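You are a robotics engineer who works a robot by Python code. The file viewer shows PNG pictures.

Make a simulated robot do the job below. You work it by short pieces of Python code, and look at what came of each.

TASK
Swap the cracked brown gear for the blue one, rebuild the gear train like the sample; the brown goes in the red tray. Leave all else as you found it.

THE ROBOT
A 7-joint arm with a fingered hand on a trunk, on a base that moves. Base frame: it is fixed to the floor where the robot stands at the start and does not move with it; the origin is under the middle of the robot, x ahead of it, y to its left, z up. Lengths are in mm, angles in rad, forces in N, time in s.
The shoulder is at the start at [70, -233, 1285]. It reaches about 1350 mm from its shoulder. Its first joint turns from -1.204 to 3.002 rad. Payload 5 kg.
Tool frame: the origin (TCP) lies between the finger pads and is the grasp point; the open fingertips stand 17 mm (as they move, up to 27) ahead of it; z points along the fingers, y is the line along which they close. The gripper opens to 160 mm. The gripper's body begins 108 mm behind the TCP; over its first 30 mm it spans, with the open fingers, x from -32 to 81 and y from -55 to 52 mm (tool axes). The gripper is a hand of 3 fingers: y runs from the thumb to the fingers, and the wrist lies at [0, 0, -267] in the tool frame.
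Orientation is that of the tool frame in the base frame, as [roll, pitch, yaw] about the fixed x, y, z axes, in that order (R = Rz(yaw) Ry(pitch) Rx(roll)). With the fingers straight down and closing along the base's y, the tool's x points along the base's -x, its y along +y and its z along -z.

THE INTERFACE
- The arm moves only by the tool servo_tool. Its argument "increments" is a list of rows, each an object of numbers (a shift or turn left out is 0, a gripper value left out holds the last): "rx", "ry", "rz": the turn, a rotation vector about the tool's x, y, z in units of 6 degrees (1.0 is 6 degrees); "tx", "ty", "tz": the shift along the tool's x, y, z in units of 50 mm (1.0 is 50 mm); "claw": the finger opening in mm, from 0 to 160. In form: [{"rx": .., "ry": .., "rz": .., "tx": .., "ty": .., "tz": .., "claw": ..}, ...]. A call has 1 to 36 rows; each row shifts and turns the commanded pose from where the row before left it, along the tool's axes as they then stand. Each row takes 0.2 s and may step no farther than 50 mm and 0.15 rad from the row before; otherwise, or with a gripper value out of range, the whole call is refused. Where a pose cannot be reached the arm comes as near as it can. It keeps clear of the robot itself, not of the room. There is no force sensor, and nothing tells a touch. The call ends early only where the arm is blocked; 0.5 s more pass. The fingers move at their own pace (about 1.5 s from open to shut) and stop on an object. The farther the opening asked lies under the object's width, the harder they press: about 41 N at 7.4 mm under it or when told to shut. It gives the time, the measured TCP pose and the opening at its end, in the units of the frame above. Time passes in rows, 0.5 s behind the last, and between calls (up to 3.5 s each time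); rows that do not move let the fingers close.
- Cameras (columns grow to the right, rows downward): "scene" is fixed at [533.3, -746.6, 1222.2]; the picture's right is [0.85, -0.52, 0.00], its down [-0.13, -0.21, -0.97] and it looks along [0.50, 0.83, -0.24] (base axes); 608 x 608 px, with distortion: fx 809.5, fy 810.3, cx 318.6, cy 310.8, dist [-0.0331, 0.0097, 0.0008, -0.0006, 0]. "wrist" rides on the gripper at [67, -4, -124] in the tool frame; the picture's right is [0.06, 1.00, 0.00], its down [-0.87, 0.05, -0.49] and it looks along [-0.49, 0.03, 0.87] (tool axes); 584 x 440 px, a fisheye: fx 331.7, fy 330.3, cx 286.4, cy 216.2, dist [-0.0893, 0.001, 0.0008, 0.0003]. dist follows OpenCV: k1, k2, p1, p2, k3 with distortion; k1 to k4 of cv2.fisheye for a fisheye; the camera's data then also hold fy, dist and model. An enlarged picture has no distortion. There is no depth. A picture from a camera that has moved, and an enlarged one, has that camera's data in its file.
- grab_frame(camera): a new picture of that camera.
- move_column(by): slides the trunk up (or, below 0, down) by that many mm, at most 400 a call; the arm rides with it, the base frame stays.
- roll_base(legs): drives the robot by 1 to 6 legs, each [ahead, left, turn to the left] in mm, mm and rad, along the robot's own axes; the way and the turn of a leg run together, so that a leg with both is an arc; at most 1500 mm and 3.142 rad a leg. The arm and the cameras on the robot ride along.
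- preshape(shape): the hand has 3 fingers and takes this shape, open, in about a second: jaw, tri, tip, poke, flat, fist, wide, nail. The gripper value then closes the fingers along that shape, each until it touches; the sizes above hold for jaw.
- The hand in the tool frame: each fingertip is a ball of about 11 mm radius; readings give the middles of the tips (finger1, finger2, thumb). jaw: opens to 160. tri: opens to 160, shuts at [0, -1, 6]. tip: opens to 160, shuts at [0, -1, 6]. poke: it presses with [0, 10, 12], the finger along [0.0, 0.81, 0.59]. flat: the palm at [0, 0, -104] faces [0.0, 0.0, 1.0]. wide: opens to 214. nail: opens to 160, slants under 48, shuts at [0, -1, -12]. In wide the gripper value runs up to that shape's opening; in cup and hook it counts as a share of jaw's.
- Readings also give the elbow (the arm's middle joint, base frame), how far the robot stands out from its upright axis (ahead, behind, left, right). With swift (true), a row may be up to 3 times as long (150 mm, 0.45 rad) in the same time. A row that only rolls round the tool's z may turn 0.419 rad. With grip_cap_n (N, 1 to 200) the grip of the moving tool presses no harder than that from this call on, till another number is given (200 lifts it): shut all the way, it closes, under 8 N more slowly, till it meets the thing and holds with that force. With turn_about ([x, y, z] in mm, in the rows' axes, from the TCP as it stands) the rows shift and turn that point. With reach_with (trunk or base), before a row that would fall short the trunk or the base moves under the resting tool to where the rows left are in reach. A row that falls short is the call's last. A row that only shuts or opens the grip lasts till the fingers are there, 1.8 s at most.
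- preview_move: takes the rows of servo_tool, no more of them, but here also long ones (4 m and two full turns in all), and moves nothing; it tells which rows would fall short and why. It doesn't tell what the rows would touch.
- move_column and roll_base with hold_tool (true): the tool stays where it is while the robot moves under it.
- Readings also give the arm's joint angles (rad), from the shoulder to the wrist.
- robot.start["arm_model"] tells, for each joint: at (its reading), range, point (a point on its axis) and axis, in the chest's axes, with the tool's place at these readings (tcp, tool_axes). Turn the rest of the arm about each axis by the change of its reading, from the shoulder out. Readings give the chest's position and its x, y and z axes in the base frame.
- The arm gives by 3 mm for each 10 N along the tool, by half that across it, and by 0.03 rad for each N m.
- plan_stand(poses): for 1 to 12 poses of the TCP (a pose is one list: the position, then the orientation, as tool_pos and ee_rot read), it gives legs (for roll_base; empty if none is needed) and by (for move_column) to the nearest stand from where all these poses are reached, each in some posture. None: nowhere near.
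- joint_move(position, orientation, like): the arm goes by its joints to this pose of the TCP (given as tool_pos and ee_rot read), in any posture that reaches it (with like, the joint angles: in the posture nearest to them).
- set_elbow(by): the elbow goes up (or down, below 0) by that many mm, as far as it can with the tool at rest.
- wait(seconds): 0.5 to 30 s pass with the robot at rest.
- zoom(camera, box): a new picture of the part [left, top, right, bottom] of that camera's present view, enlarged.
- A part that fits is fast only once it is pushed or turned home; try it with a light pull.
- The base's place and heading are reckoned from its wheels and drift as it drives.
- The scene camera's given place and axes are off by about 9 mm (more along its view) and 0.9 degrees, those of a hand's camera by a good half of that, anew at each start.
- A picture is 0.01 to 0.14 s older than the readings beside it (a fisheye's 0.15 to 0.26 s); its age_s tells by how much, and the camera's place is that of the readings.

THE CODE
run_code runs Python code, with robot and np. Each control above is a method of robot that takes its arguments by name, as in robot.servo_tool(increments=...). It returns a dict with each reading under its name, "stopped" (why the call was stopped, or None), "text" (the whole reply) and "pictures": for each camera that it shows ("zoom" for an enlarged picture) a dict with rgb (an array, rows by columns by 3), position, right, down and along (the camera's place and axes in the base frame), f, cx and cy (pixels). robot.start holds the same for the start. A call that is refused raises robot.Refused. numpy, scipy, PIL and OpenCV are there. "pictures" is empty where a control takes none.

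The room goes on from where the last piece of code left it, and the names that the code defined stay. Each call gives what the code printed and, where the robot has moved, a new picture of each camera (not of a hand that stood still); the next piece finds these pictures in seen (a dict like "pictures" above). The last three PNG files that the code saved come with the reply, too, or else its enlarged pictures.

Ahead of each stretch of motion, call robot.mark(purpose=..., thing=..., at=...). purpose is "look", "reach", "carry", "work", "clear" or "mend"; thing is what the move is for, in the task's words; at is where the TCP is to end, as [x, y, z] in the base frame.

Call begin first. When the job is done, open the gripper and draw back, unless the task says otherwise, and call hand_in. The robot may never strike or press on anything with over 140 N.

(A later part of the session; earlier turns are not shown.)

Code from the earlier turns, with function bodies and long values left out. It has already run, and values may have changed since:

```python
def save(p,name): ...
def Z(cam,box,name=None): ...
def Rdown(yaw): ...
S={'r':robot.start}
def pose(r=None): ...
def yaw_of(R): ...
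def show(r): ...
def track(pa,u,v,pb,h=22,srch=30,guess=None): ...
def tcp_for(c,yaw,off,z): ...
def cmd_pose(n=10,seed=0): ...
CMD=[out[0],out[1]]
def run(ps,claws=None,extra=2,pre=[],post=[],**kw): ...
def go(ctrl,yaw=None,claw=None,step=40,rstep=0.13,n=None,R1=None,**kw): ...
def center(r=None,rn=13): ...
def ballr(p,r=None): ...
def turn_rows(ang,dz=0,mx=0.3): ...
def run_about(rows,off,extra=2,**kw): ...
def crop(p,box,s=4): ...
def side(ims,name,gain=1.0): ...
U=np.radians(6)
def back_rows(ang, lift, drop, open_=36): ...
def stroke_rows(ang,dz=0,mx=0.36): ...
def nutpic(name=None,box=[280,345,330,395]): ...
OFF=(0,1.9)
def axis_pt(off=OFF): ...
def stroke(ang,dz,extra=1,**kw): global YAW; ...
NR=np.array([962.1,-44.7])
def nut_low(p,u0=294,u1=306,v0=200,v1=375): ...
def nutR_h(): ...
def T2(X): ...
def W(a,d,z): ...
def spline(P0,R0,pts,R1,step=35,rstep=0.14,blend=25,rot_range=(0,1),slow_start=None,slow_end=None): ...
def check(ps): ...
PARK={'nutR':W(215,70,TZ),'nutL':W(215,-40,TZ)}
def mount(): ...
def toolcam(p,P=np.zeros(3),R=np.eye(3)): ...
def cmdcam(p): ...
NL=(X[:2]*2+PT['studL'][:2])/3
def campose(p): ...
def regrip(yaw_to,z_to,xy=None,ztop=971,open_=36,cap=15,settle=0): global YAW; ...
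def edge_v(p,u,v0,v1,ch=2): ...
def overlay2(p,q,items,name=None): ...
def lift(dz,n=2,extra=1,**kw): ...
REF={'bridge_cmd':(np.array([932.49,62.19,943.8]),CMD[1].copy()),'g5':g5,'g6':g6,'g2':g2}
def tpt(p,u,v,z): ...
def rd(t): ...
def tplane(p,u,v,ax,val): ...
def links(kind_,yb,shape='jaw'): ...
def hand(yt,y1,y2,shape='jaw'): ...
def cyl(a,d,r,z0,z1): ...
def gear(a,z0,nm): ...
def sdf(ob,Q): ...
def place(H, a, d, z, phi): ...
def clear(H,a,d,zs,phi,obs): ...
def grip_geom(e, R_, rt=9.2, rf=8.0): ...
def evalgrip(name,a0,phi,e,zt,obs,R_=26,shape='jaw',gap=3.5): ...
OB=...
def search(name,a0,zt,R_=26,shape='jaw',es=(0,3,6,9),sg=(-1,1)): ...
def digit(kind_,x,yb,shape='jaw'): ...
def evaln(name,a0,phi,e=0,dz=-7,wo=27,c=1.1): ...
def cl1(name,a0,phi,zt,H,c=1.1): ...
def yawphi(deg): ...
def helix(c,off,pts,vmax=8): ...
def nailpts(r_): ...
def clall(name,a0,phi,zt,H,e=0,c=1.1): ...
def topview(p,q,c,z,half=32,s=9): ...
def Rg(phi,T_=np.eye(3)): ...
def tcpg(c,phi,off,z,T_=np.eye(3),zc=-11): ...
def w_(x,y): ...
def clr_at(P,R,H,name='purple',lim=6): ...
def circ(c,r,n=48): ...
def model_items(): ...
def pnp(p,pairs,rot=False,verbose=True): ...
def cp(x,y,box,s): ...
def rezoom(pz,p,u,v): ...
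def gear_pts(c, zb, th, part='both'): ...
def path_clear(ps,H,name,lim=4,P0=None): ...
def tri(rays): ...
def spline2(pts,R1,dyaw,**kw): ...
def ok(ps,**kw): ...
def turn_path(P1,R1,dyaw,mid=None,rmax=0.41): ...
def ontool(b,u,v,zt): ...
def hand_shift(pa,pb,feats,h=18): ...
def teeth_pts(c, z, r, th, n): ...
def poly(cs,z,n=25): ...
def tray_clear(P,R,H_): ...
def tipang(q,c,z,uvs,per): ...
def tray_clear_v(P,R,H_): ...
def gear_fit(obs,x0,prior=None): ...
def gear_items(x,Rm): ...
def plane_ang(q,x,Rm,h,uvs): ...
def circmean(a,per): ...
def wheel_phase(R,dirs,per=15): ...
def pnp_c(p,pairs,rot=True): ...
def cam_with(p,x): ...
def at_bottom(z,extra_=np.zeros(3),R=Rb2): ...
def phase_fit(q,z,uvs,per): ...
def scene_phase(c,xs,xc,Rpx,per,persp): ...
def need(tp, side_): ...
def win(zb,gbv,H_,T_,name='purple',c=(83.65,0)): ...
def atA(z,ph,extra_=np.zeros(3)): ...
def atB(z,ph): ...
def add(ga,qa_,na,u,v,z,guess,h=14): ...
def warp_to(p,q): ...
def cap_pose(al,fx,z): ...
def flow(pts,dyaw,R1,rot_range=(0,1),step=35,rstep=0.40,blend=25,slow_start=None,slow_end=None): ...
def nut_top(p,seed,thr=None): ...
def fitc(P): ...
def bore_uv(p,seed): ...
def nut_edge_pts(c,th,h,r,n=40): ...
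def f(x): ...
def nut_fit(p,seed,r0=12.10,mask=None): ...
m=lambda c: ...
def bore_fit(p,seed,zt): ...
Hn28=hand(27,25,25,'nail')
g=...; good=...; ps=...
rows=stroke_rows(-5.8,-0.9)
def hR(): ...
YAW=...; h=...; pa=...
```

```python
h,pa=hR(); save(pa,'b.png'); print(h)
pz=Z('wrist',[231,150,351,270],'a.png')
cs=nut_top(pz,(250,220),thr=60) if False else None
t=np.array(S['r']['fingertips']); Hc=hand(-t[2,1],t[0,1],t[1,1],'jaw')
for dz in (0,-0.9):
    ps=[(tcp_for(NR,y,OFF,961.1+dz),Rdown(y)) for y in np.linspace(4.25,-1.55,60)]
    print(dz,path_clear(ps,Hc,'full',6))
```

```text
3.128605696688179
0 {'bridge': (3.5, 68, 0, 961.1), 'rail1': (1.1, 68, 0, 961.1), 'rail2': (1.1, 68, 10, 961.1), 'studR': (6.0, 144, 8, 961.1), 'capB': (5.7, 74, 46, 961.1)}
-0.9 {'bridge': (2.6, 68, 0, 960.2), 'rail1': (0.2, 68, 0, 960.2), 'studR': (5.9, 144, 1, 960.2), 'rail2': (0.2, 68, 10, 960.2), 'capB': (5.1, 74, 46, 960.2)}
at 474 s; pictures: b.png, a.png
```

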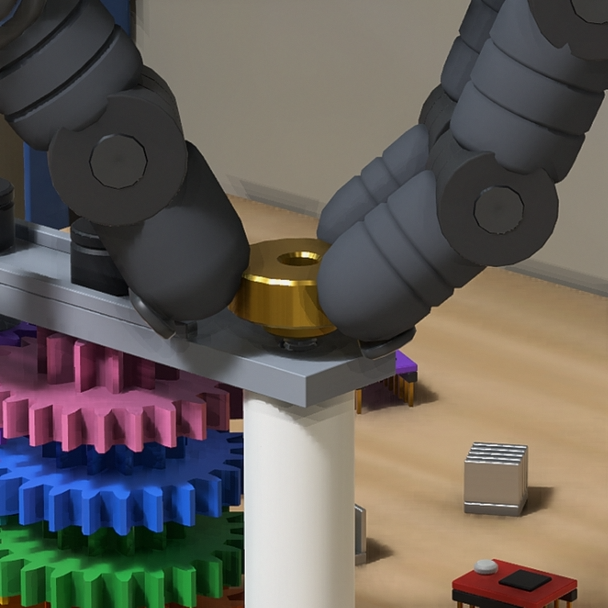

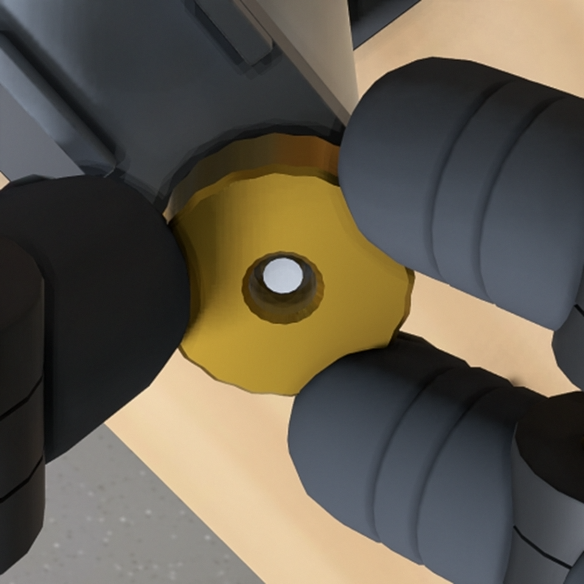

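```python
r=run_about([dict(tz=-1.0/50),dict(tz=-1.0/50)],OFF,extra=3,grip_cap_n=35)
h,pa=hR(); save(pa,'b.png'); print(h)
```

```text
t 474.9 stop None P [962.  -45.7 965.3] yaw -2.037 z-axis [  -0.4    0.5 -100. ] w 11.6 tips [[14.9, 14.7, 6.2], [-14.5, 11.4, 5.5], [-0.3, -10.1, 0.4]] q [2.147, 0.23, -2.379, 1.756, -0.829, 0.44, -2.786]
  cmd [960.4  -43.85 964.62] err [ 1.6  -1.85  0.68]
3.127978401080999
at 475 s; pictures: scene, wrist, b.png
```

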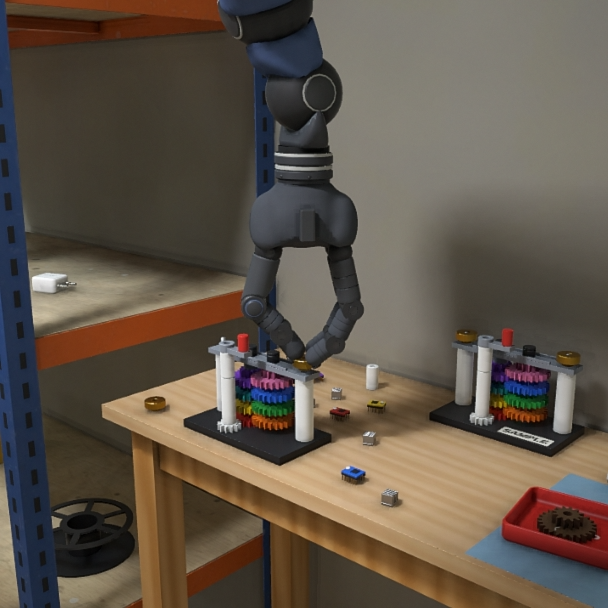

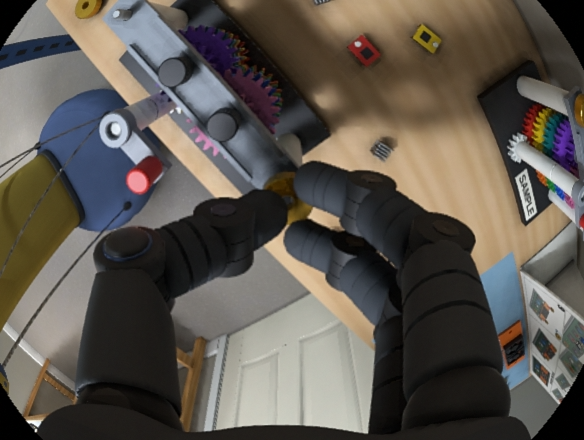

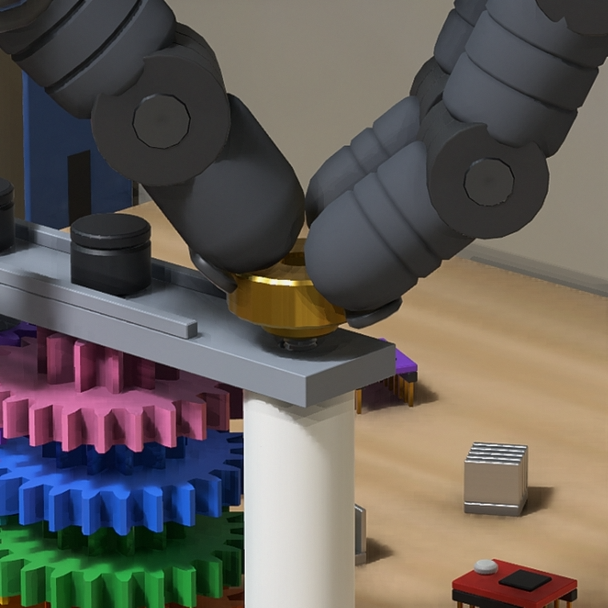

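```python
r=run_about(stroke_rows(-5.8,-0.9),OFF,extra=0); YAW-=5.8
h,pa=hR(); print('above seat',h)
if not r['stopped']:
    r=regrip(4.25,953.1+h+7.8,ztop=973,cap=35,settle=3)
    if r['stopped'] or not(9<r['width']<13.5) or pose()[0][2]<962.3: print('CHECK')
    else:
        r=run_about(stroke_rows(-5.8,-0.9),OFF,extra=0); YAW-=5.8
    h,pa=hR(); print('above seat',h)
save(pa,'b.png')
```

```text
t 479.3 stop None P [962.  -46.4 965.5] yaw -1.546 z-axis [  -0.2   -0.  -100. ] w 11.6 tips [[15.2, 14.0, 4.4], [-14.5, 11.4, 5.5], [-0.3, -10.1, 0.4]] q [1.902, 0.379, -1.981, 1.71, -1.25, 0.262, 2.857]
  cmd [960.2  -44.74 963.72] err [ 1.8  -1.66  1.78]
above seat 2.4177373998589515
t 486.7 stop None P [960.8 -44.3 964.9] yaw -2.030 z-axis [  -0.1    0.5 -100. ] w 13.1 tips [[15.2, 14.0, 4.4], [-14.6, 12.1, 4.0], [-0.3, -10.1, 0.4]] q [2.145, 0.23, -2.379, 1.758, -0.831, 0.435, -2.789]
  cmd [960.4  -43.85 963.32] err [ 0.4  -0.45  1.58]
t 491.1 stop None P [961.  -45.8 964.6] yaw -1.543 z-axis [   0.2   -0.1 -100. ] w 13.0 tips [[15.2, 14.0, 4.4], [-14.6, 12.1, 4.0], [-0.3, -10.1, 0.4]] q [1.908, 0.379, -1.984, 1.714, -1.246, 0.264, 2.859]
  cmd [960.2  -44.74 962.42] err [ 0.8  -1.06  2.18]
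above seat 1.4224998116564456
at 491 s; pictures: scene, wrist, b.png
```

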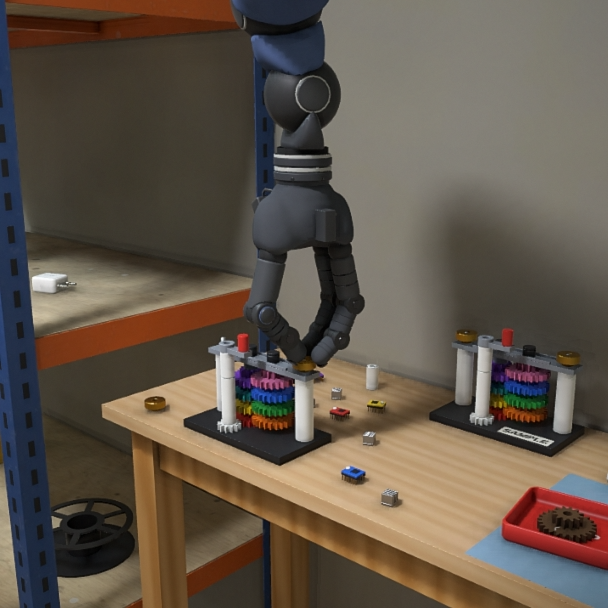

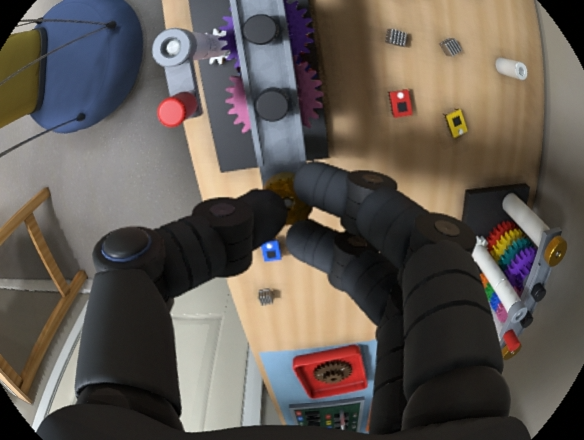

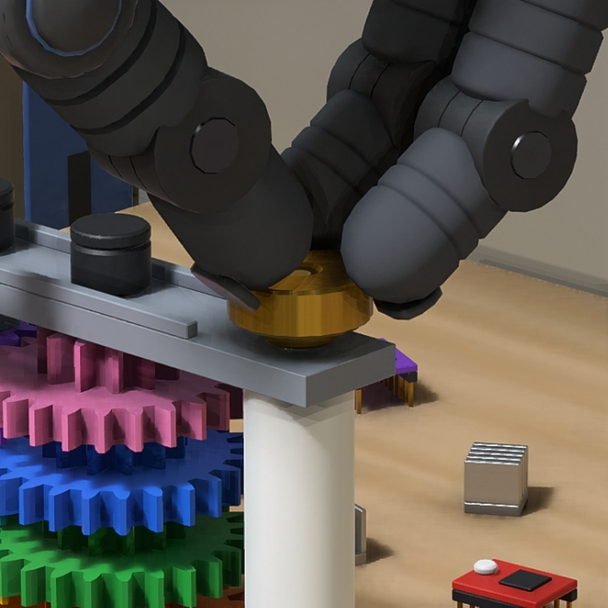

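```python
r=regrip(4.25,953.1+1.35+7.8,ztop=973,cap=35,settle=3)
if r['stopped'] or not(9<r['width']<13.8) or pose()[0][2]<962.3: print('CHECK')
else:
    r=run_about(stroke_rows(-5.8,-0.9),OFF,extra=0); YAW-=5.8
    h,pa=hR(); print('above seat',h)
    if not r['stopped']:
        r=regrip(4.25,953.1+0.45+7.8,ztop=973,cap=35,settle=3)
h,pa=hR(); print('above seat',h); save(pa,'b.png'); REF['nr_last0']=pa
pz=Z('wrist',[231,150,351,270],'a.png'); REF['nr_last0w']=pz
REF['scene_before_tight']=robot.grab_frame(camera='scene')['pictures']['scene']
```

```text
t 498.4 stop None P [961.  -45.1 964.7] yaw -2.029 z-axis [  -0.7   -0.3 -100. ] w 10.4 tips [[15.2, 14.0, 4.4], [-14.9, 12.3, 4.6], [0.0, -9.1, 0.6]] q [2.145, 0.225, -2.379, 1.754, -0.836, 0.44, -2.791]
  cmd [960.4  -43.85 962.25] err [ 0.6  -1.25  2.45]
t 502.8 stop None P [961.5 -45.3 964.6] yaw -1.544 z-axis [  -0.6   -0.3 -100. ] w 9.8 tips [[15.2, 14.0, 4.4], [-14.9, 12.3, 4.6], [0.0, -9.1, 0.6]] q [1.902, 0.377, -1.981, 1.709, -1.255, 0.265, 2.855]
  cmd [960.2  -44.74 961.35] err [ 1.3  -0.56  3.25]
above seat 0.4929920564872067
t 509.9 stop None P [960.8 -44.7 964.4] yaw -2.034 z-axis [  -0.4    0.7 -100. ] w 11.1 tips [[15.2, 14.0, 4.4], [-14.9, 12.3, 4.6], [0.7, -9.8, 1.6]] q [2.145, 0.229, -2.382, 1.756, -0.826, 0.438, -2.787]
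  cmd [960.4  -43.85 961.35] err [ 0.4  -0.85  3.05]
above seat 0.491610596557197
at 510 s; pictures: scene, wrist, b.png, a.png
```

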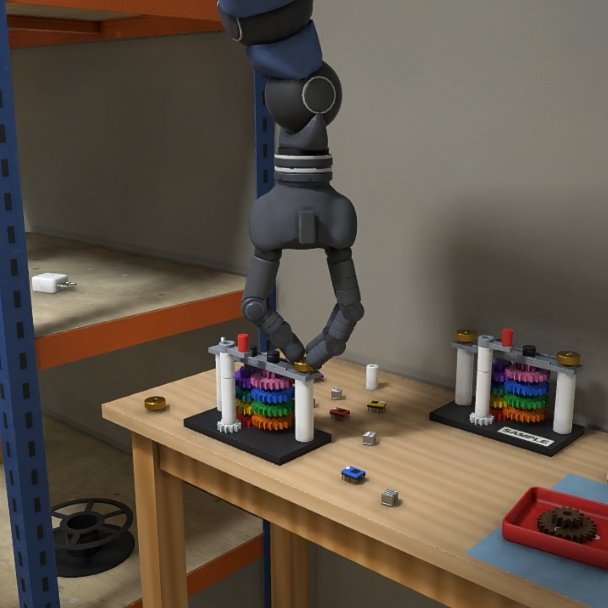

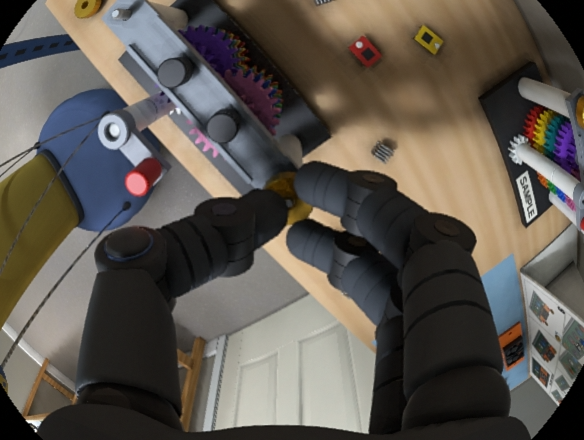

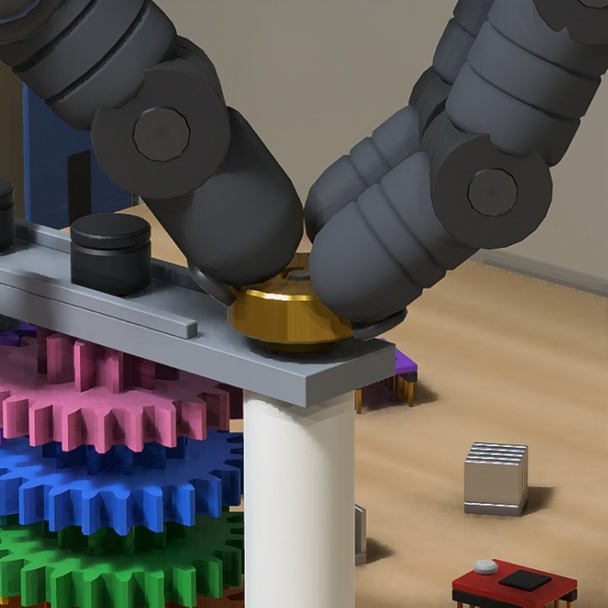

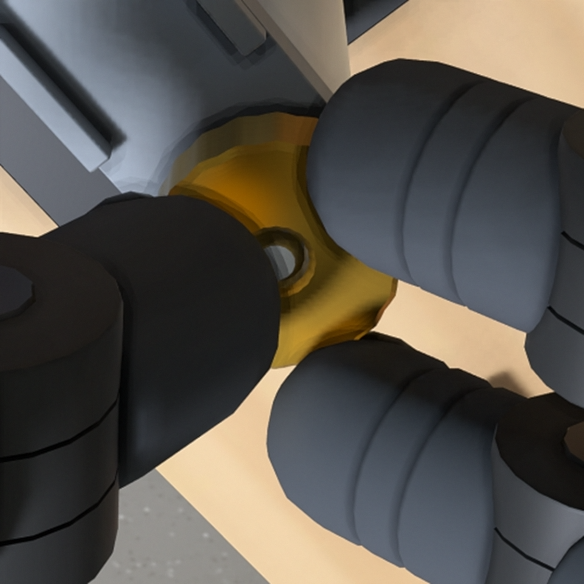

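```python
def wz(): return Z('wrist',[266,165,316,215])
def basemove(ref):
    cur=robot.grab_frame(camera='scene')['pictures']['scene']
    return [np.round(np.array(track(ref,u,v,cur,h=8,srch=6)[:2])-[u,v],2).tolist() for u,v in ((186,423),(281,462),(229,427))]
w0=wz()
r=run_about(stroke_rows(-2.4,-0.35),OFF,extra=0); YAW-=2.4
h,pa=hR(); w1=wz(); print('above seat',h,'yaw lag',(yaw_of(pose()[1])-YAW+np.pi)%(2*np.pi)-np.pi,basemove(REF['scene_before_tight']))
side([w0['rgb'],w1['rgb']],'a.png',1.6); save(pa,'b.png'); WS=[w0,w1]
```

```text
t 512.6 stop None P [963.5 -43.7 964.4] yaw 1.857 z-axis [  -0.1    0.5 -100. ] w 9.9 tips [[15.3, 14.1, 5.9], [-14.9, 12.3, 4.6], [0.7, -9.8, 1.6]] q [1.937, 0.36, -2.039, 1.709, -1.194, 0.293, -0.531]
  cmd [963.93 -44.18 961.  ] err [-0.43  0.48  3.4 ]
above seat -0.01936122552559606 yaw lag 0.006592653589793329 [[-0.0, 0.01], [0.0, 0.03], [0.06, 0.03]]
at 513 s; pictures: scene, wrist, a.png, b.png
```

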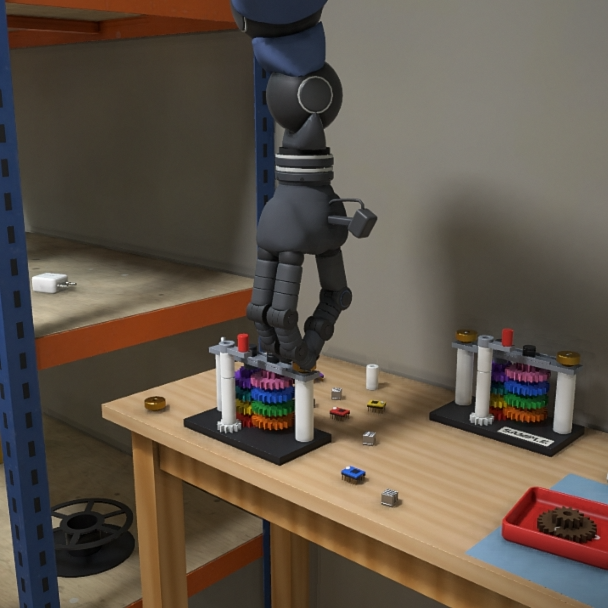

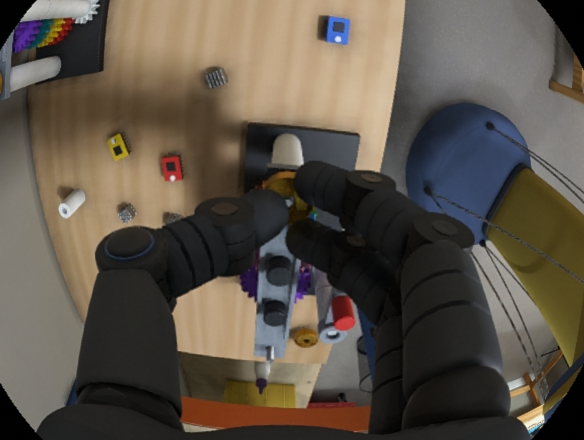

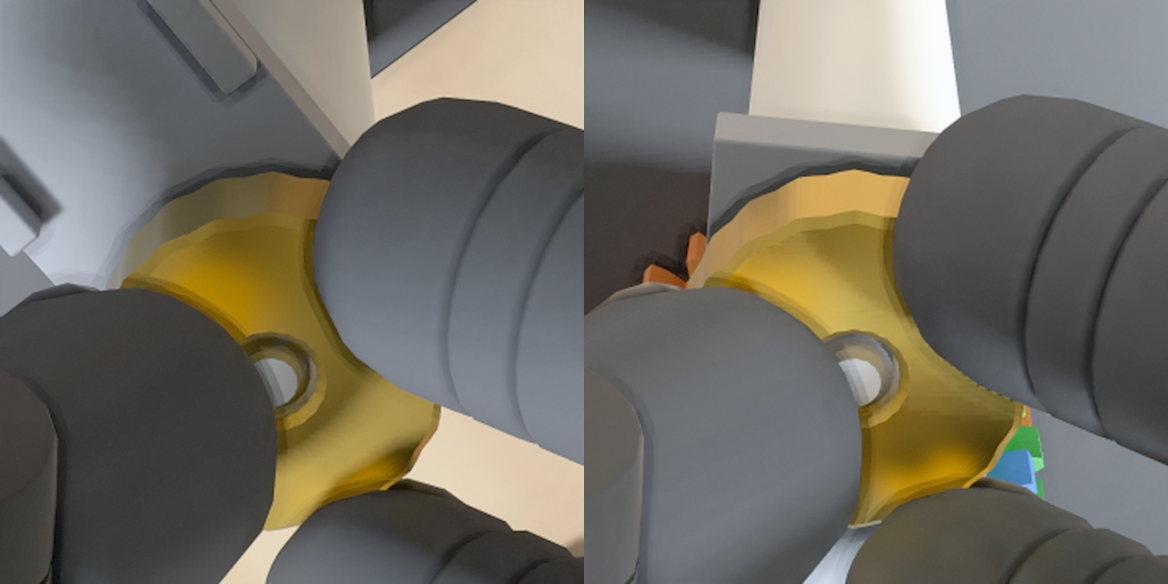

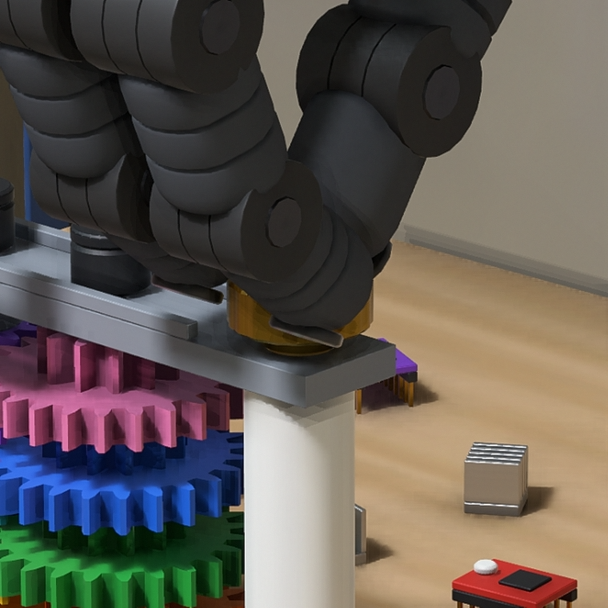

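```python
def snug(ang,n,ref):
    global YAW
    w=np.ones(n); w[0]=w[-1]=0.6; w=w/w.sum()*ang
    r=run_about([dict(rz=float(a/U)) for a in w],OFF,extra=1); YAW-=ang
    w1=wz(); print('yaw lag %.4f'%((yaw_of(pose()[1])-YAW+np.pi)%(2*np.pi)-np.pi),basemove(ref))
    side([WS[-1]['rgb'],w1['rgb']],'a.png',1.6); WS.append(w1); return r
r=snug(0.7,5,REF['scene_before_tight']); h,pa=hR(); print(h); save(pa,'b.png')
```

```text
t 514.0 stop None P [963.6 -44.  963.4] yaw 1.160 z-axis [  -0.2    0.2 -100. ] w 9.8 tips [[15.3, 13.2, 6.3], [-14.9, 12.3, 4.6], [0.7, -9.8, 1.6]] q [1.909, 0.372, -1.995, 1.702, -1.237, 0.271, 0.148]
  cmd [963.83 -45.48 961.  ] err [-0.23  1.48  2.4 ]
yaw lag 0.0096 [[-0.0, 0.01], [0.0, 0.03], [0.06, 0.04]]
0.0018373623172051753
at 514 s; pictures: scene, wrist, a.png, b.png
```

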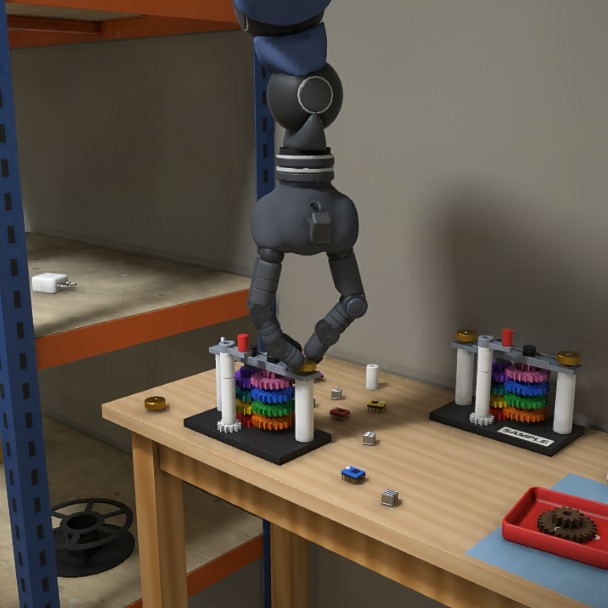

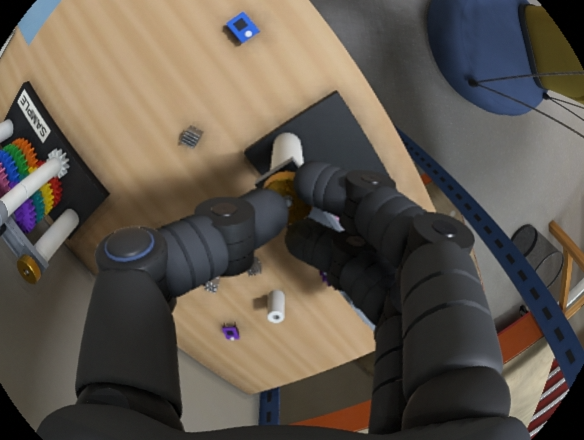

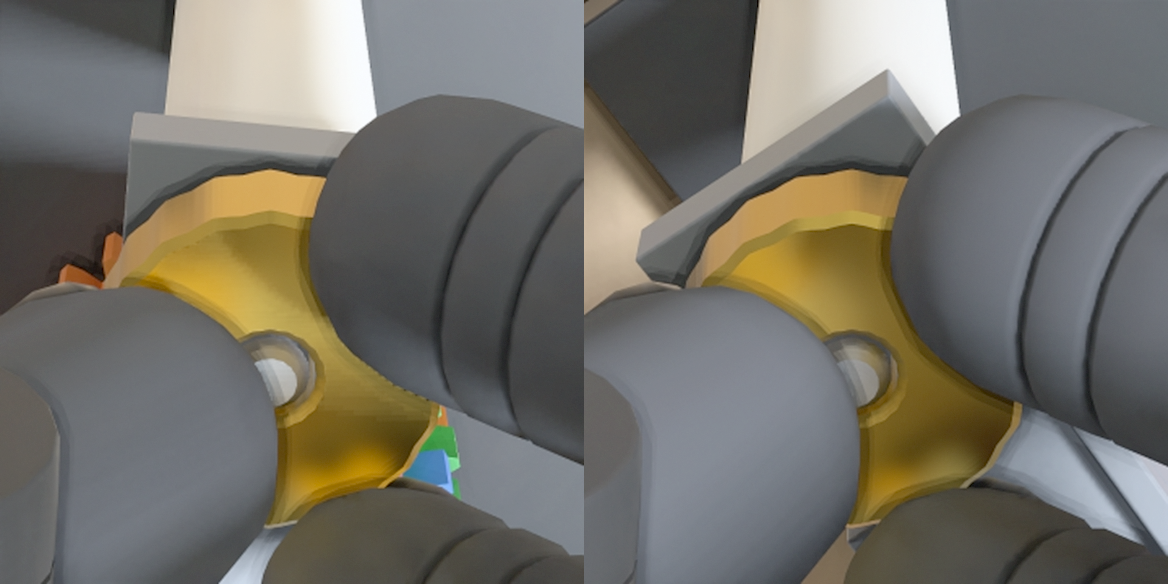

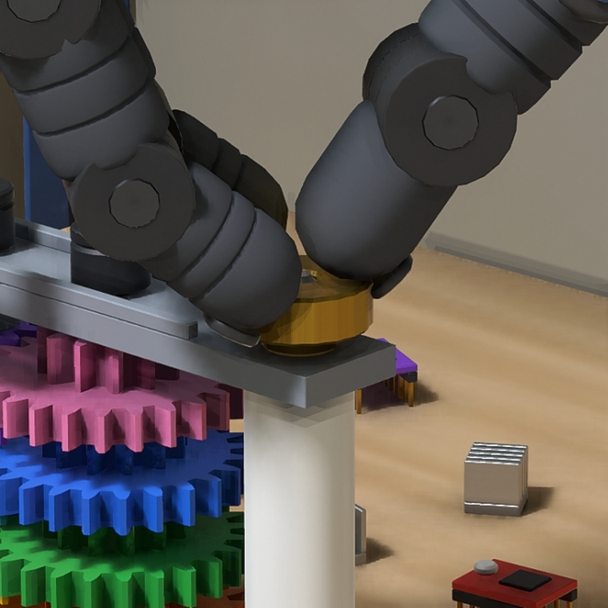

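```python
s0=Z('scene',[285,352,325,382])
r=snug(0.47,4,REF['scene_before_tight']); h,pa=hR(); print(h)
s1_=Z('scene',[285,352,325,382]); side([s0['rgb'],s1_['rgb']],'b.png',1.5)
```

```text
t 515.1 stop None P [965.2 -44.7 962.4] yaw 0.701 z-axis [   0.1    0.5 -100. ] w 9.8 tips [[15.3, 13.2, 6.3], [-14.9, 12.3, 4.6], [0.7, -9.8, 1.6]] q [1.918, 0.374, -2.005, 1.709, -1.223, 0.274, 0.614]
  cmd [963.29 -46.18 961.  ] err [1.91 1.48 1.4 ]
yaw lag 0.0206 [[-0.0, 0.01], [0.0, 0.03], [0.06, 0.04]]
0.057075118542549964
at 515 s; pictures: scene, wrist, a.png, b.png
```

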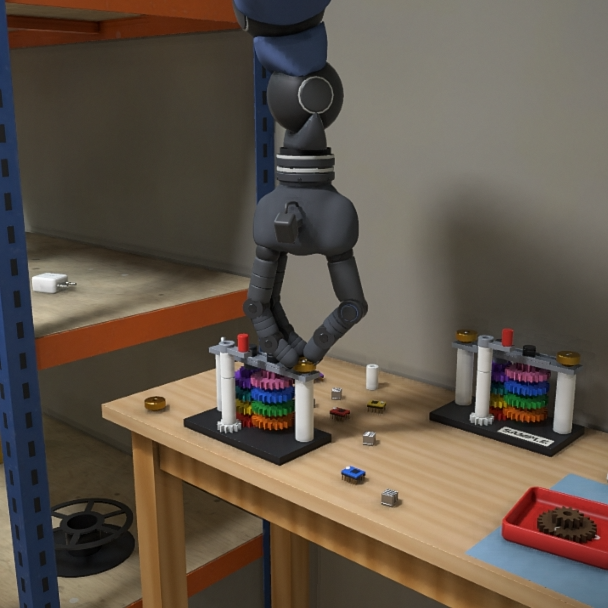

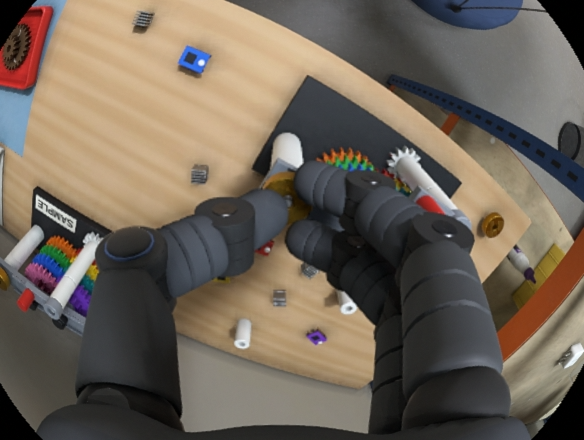

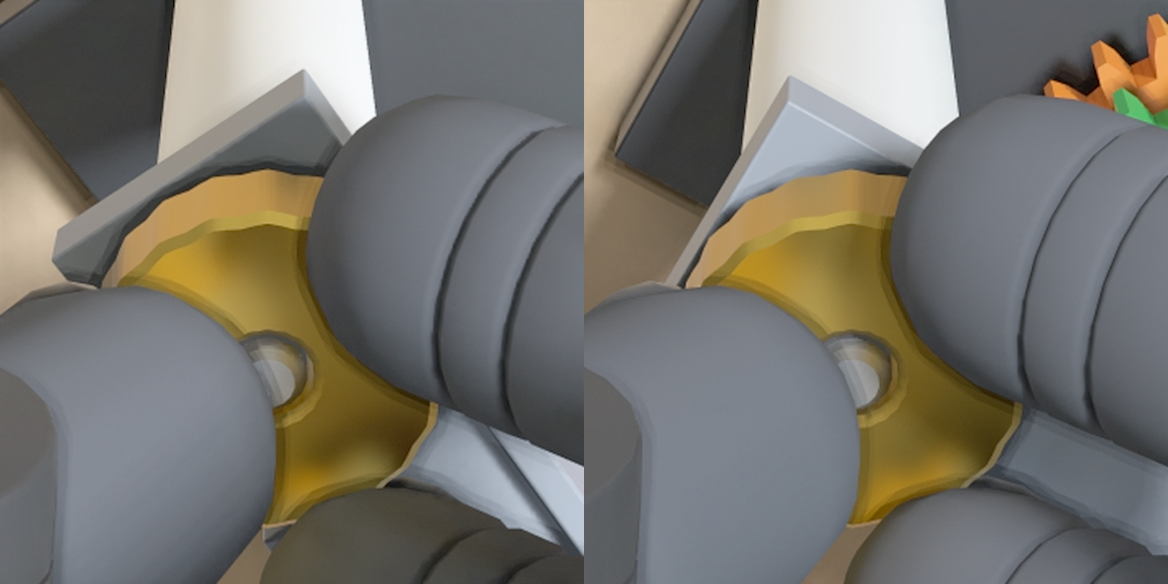

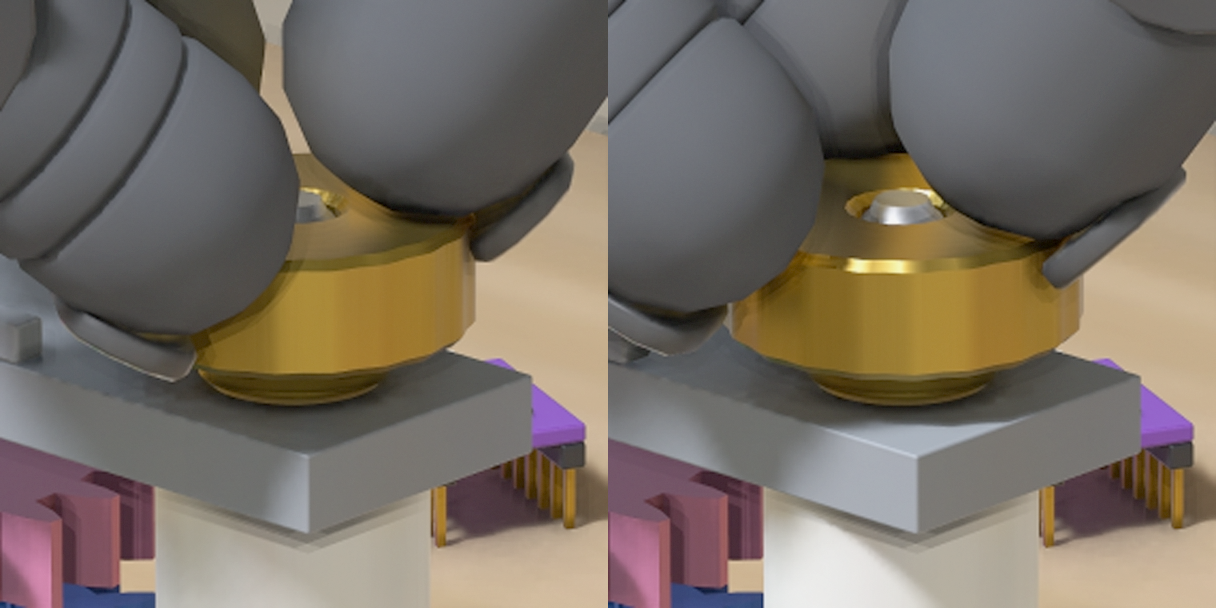

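```python
s0=s1_
r=snug(0.47,4,REF['scene_before_tight']); h,pa=hR(); print(h)
s1_=Z('scene',[285,352,325,382]); side([s0['rgb'],s1_['rgb']],'b.png',1.5)
```

```text
t 516.3 stop None P [964.  -45.6 963.9] yaw 0.232 z-axis [   0.1   -0.1 -100. ] w 9.5 tips [[15.3, 13.2, 6.3], [-14.9, 12.3, 4.6], [0.7, -9.8, 1.6]] q [1.922, 0.37, -2.014, 1.71, -1.218, 0.276, 1.087]
  cmd [962.5  -46.56 961.  ] err [1.5  0.96 2.9 ]
yaw lag 0.0216 [[-0.01, 0.01], [0.0, 0.03], [0.06, 0.04]]
0.007165775401073337
at 516 s; pictures: scene, wrist, a.png, b.png
```

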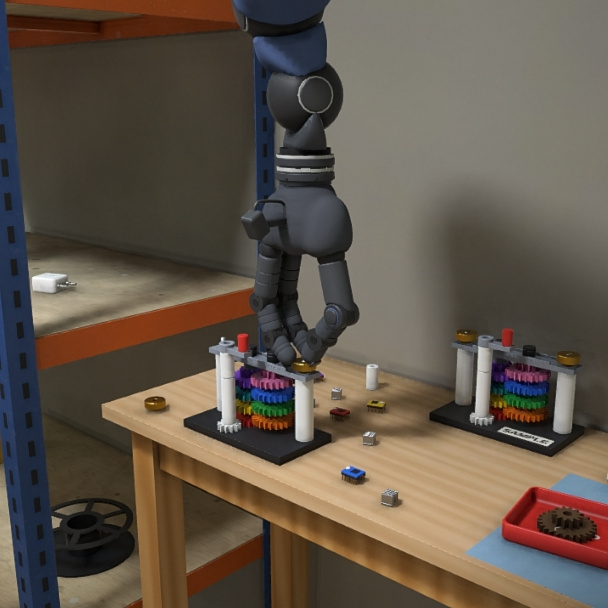

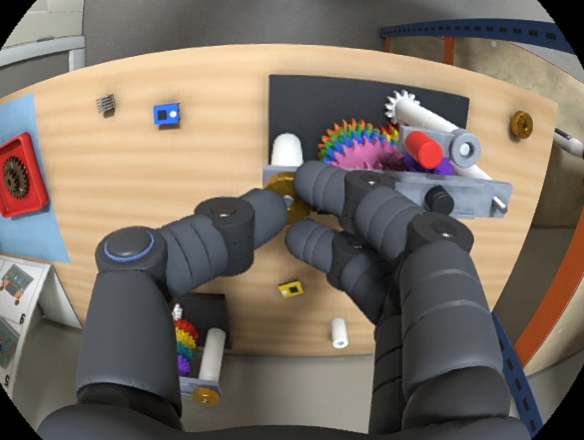

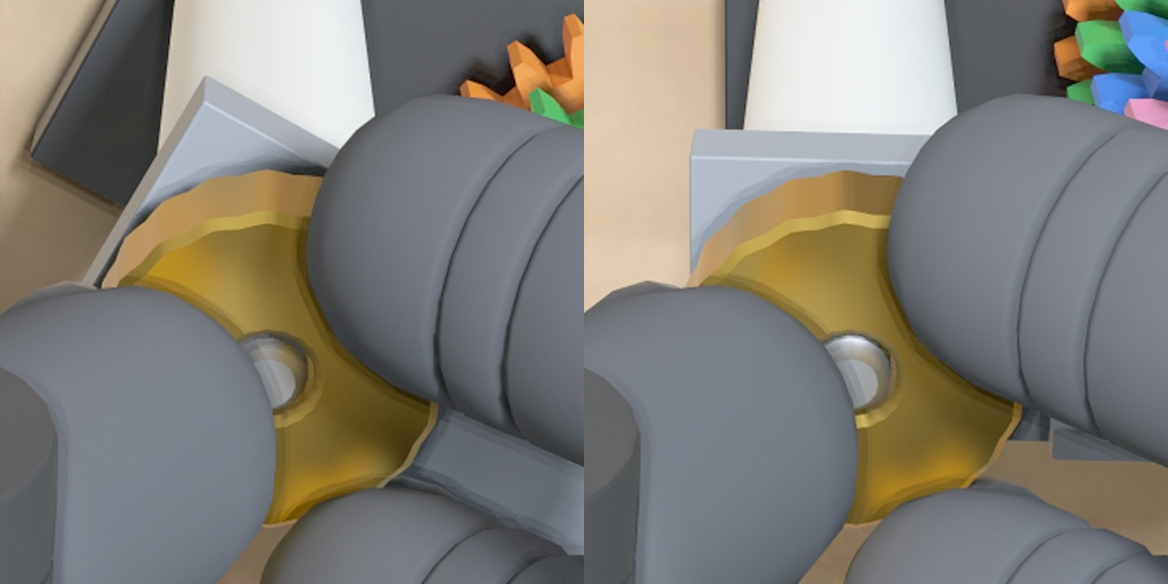

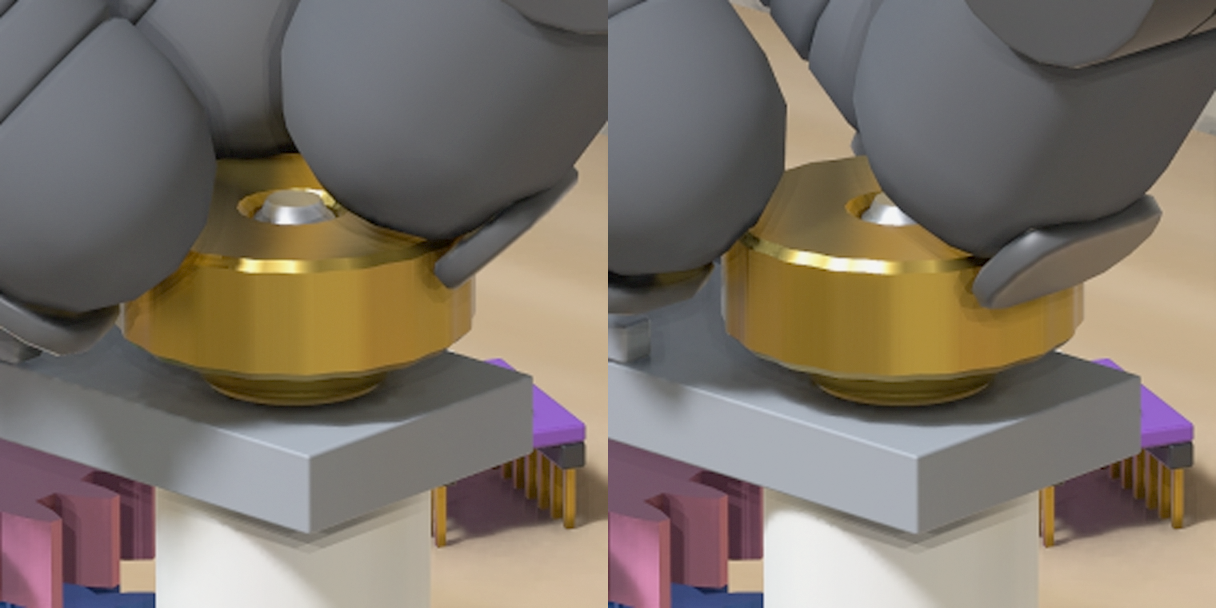

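```python
s0=s1_
r=snug(0.155,2,REF['scene_before_tight']); h,pa=hR(); print(h)
s1_=Z('scene',[285,352,325,382]); side([s0['rgb'],s1_['rgb']],'b.png',1.5)
c=nut_top(REF['nr1'],(293,370))[0]; P=np.array([ontool(REF['nr1'],u,v,31.68) for u,v in c]); x,_=fitc(P)
an=np.arctan2(P[:,1]-x[1],P[:,0]-x[0]); rr=np.linalg.norm(P[:,:2]-x[:2],axis=1)-x[2]
print(sorted([(round(abs(np.mean(rr*np.exp(1j*n*an))),3),n) for n in range(5,60)])[::-1][:4])
```

```text
t 517.2 stop None P [963.7 -45.7 964. ] yaw 0.080 z-axis [   0.1   -0.2 -100. ] w 9.4 tips [[15.3, 13.2, 6.3], [-14.9, 12.3, 4.6], [0.7, -9.8, 1.6]] q [1.909, 0.374, -1.993, 1.707, -1.241, 0.265, 1.232]
  cmd [962.2 -46.6 961. ] err [1.5 0.9 3. ]
yaw lag 0.0246 [[-0.0, 0.01], [-0.01, 0.03], [0.06, 0.03]]
0.023796155749881687
[(np.float64(0.057), 20), (np.float64(0.005), 16), (np.float64(0.003), 56), (np.float64(0.003), 18)]
at 517 s; pictures: scene, wrist, a.png, b.png
```

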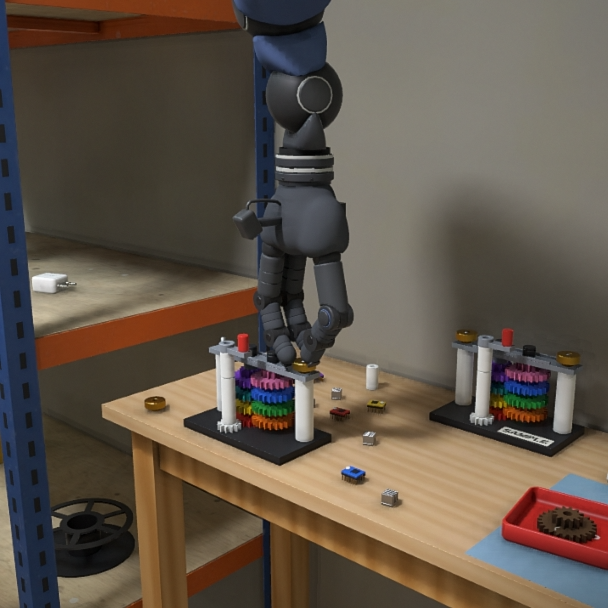

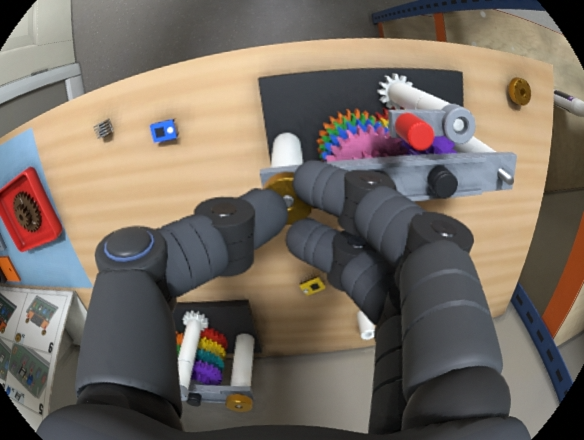

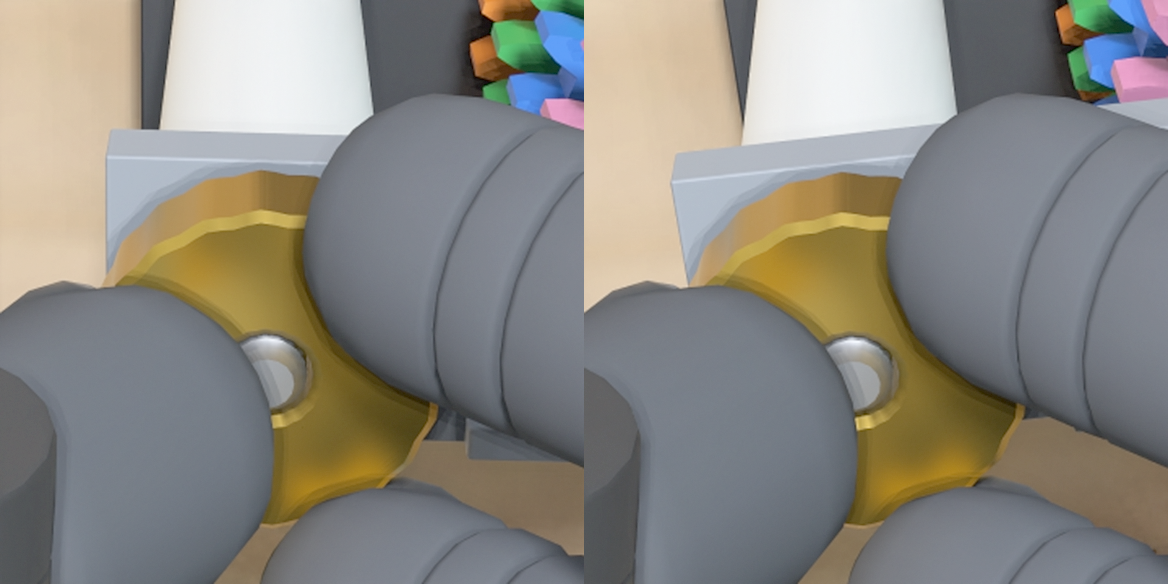

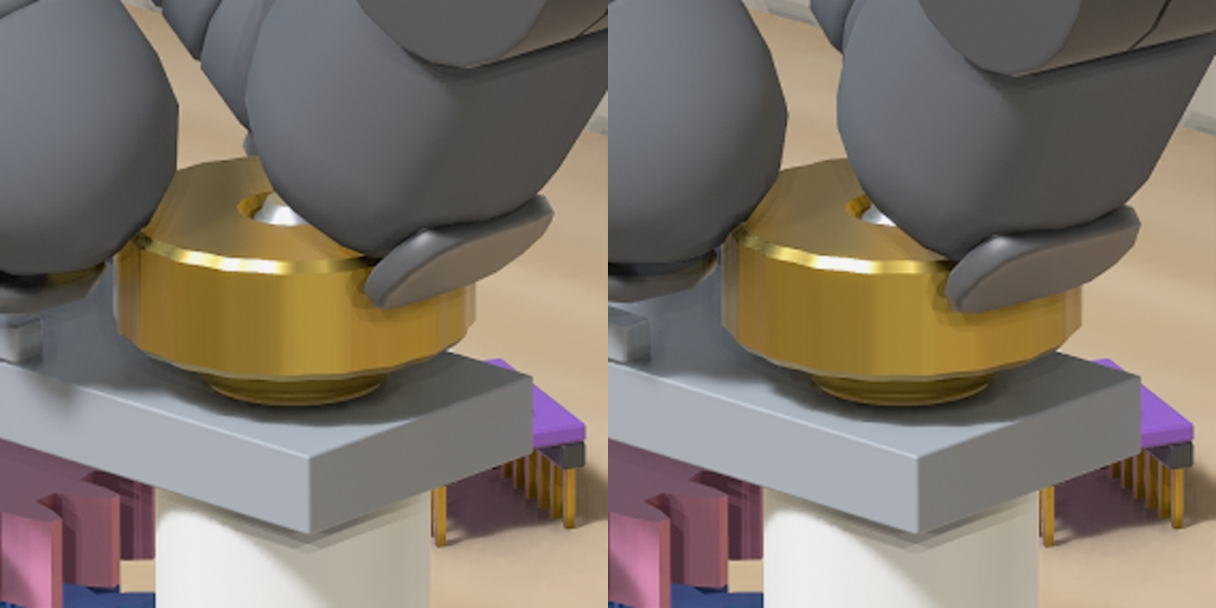

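```python
ref=REF['nr_last0']
for k,v in list(globals().items()):
    items=[(k,v)] if isinstance(v,dict) and 'rgb' in v else ([(k+str([i]),x) for i,x in enumerate(v) if isinstance(x,dict) and 'rgb' in x] if isinstance(v,(list,tuple)) else [])
    for nm,p in items:
        try:
            if abs(p['f']-ref['f'])<1 and np.allclose(p['along'],ref['along'],atol=2e-3):
                print(nm,round((356.1-nut_low(p))/5.5,2))
        except Exception as e: print(nm,'-')
```

```text
fD 0.0
fE 0.64
fF 1.09
fG 1.1
fH 1.91
fI 1.91
fJ 2.27
fK 2.25
fL 2.97
fM0 2.96
fM 3.92
fN 4.25
fO 4.42
fP 7.49
fW -
fY0 -
fY -
fZ -
fZ2 -
fP2 -
fP3 -1.28
fP4 -
fP5 -1.31
fP6 -
fP7 -
fP8 -
fP9 -
pa 0.02
ref 0.49
at 517 s; pictures: none, as the robot has not moved
```

```python
Hn36=hand(31.3,27.5,27.5,'nail')
NLp=PARK['nutL_seen']
print(OB['full']['postL'],OB['full']['bridge'])
for y in (0.9,1.24,1.84,2.4,3.0,3.5,3.9,4.2,4.44,4.6):
    P=tcp_for(NLp,y,(0,2.5),849.5); R=Rdown(y)
    cam=max(T2(P+R@np.array(c))[0] for c in ([95,20,-124],[95,-25,-124],[0,80,-58],[0,-92,-57],[30,80,-58],[-30,80,-58]))
    print(y,'pick',clr_at(P,R,Hn36,'full',25),'max along %.0f'%cam,'| place',{k:v[0] for k,v in clr_at(tcp_for(NL,y,(0.3,0.7),943),R,Hn28,'full',12).items() if k not in('bridge','studL')})
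```

```text
('c', 130.9, 0, 10, 861, 934.1) ('b', -12.5, 143.5, -12, 12, 934.1, 939.1)
0.9 pick {'postL': (-7.2, 55), 'studL': (-0.2, 55), 'bridge': (8.7, 14)} max along 296 | place {'rail2': 3.4, 'capA': 10.5}
1.24 pick {'postL': (19.3, 51), 'bridge': (20.1, 59)} max along 284 | place {'rail2': 3.9}
1.84 pick {} max along 246 | place {'rail1': 5.3}
2.4 pick {} max along 264 | place {'col': -0.2, 'hub': -7.9, 'arm': -1.2, 'rail1': 3.3, 'capA': 8.1}
3.0 pick {} max along 301 | place {'col': -0.2, 'hub': -7.8, 'arm': 1.9, 'rail1': 4.8, 'rail2': 3.3, 'capA': -3.1}
3.5 pick {'postL': (8.8, 115), 'studL': (15.8, 115), 'bridge': (15.9, 85)} max along 309 | place {'col': 5.7, 'hub': 4.7, 'arm': 7.8, 'rail1': 3.3, 'rail2': 3.3, 'capA': -0.1}
3.9 pick {'postL': (13.9, 187), 'studL': (20.9, 187), 'bridge': (18.4, 157)} max along 299 | place {'rail1': 3.3, 'rail2': 6.1, 'capA': -2.8}
4.2 pick {'postL': (9.2, 186), 'studL': (16.2, 186), 'bridge': (16.5, 158)} max along 301 | place {'rail1': 8.4, 'rail2': 3.3, 'capA': 2.8}
4.44 pick {'postL': (14.3, 186), 'studL': (21.3, 186), 'bridge': (22.2, 206)} max along 310 | place {'rail2': 3.3, 'capA': 8.7}
4.6 pick {'postL': (24.0, 186)} max along 313 | place {'rail2': 3.3}
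at 517 s; pictures: none, as the robot has not moved
```

```python
up=np.r_[CMD[0][:2],1010]
robot.mark(purpose='clear',thing='right brass nut',at=[float(x) for x in up])
R=CMD[1].copy(); xy=CMD[0][:2].copy()
ps=[(np.r_[xy,z],R) for z in (963,964,965,970,982,996,1006,1010)]
if ok(ps):
    r=run(ps,[36]+[None]*7,extra=0)
    h,pa=hR(); print('right nut above seat',h); save(pa,'b.png'); REF['nr_done']=pa
    show(robot.preshape(shape='nail'))
    YP=2.4; hov=tcp_for(NLp,YP,(0,2.5),880)
    ps=flow([np.r_[hov[:2],1012],hov],YP-YAW,Rdown(YP),rot_range=(0.0,0.72),blend=[55],step=32,rstep=0.145,slow_end=(3,4))
    print([tuple(int(x) for x in np.round(T2(p[0]))) for p in ps]); print(path_clear(ps,Hn36,'full',25)); print(path_clear(ps[:6],hand(90,89,89,'jaw'),'full',25)); good=ok(ps)
```

```text
8 every row is in reach
t 519.1 stop None P [ 962.9  -48.4 1009.1] yaw 0.063 z-axis [  -0.1   -0.1 -100. ] w 35.8 tips [[14.6, 27.6, 7.2], [-15.0, 29.1, 7.5], [-0.3, -31.4, 5.0]] q [2.004, 0.365, -2.037, 1.719, -1.216, 0.349, 1.262]
  cmd [ 962.2  -46.6 1010. ] err [ 0.7 -1.8 -0.9]
right nut above seat 0.003443350704504734
t 520.0 stop None P [ 962.9  -48.1 1009.2] yaw 0.063 z-axis [  -0.1   -0.1 -100. ] w 159.1 tips [[15.5, 87.8, 7.4], [-15.9, 88.1, 6.6], [0.4, -90.0, 6.6]] q [2.004, 0.365, -2.037, 1.719, -1.216, 0.349, 1.262]
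[(8, -2, 1010), (27, -5, 1010), (43, -8, 1010), (57, -11, 1011), (70, -13, 1011), (83, -15, 1011), (95, -17, 1011), (106, -20, 1011), (118, -22, 1011), (130, -24, 1011), (141, -26, 1011), (154, -28, 1011), (166, -30, 1011), (180, -33, 1010), (193, -35, 1005), (206, -37, 994), (215, -39, 972), (216, -39, 941), (216, -39, 913), (216, -39, 894), (216, -39, 884), (216, -39, 880)]
{}
{}
22 every row is in reach
at 520 s; pictures: scene, wrist, b.png
```

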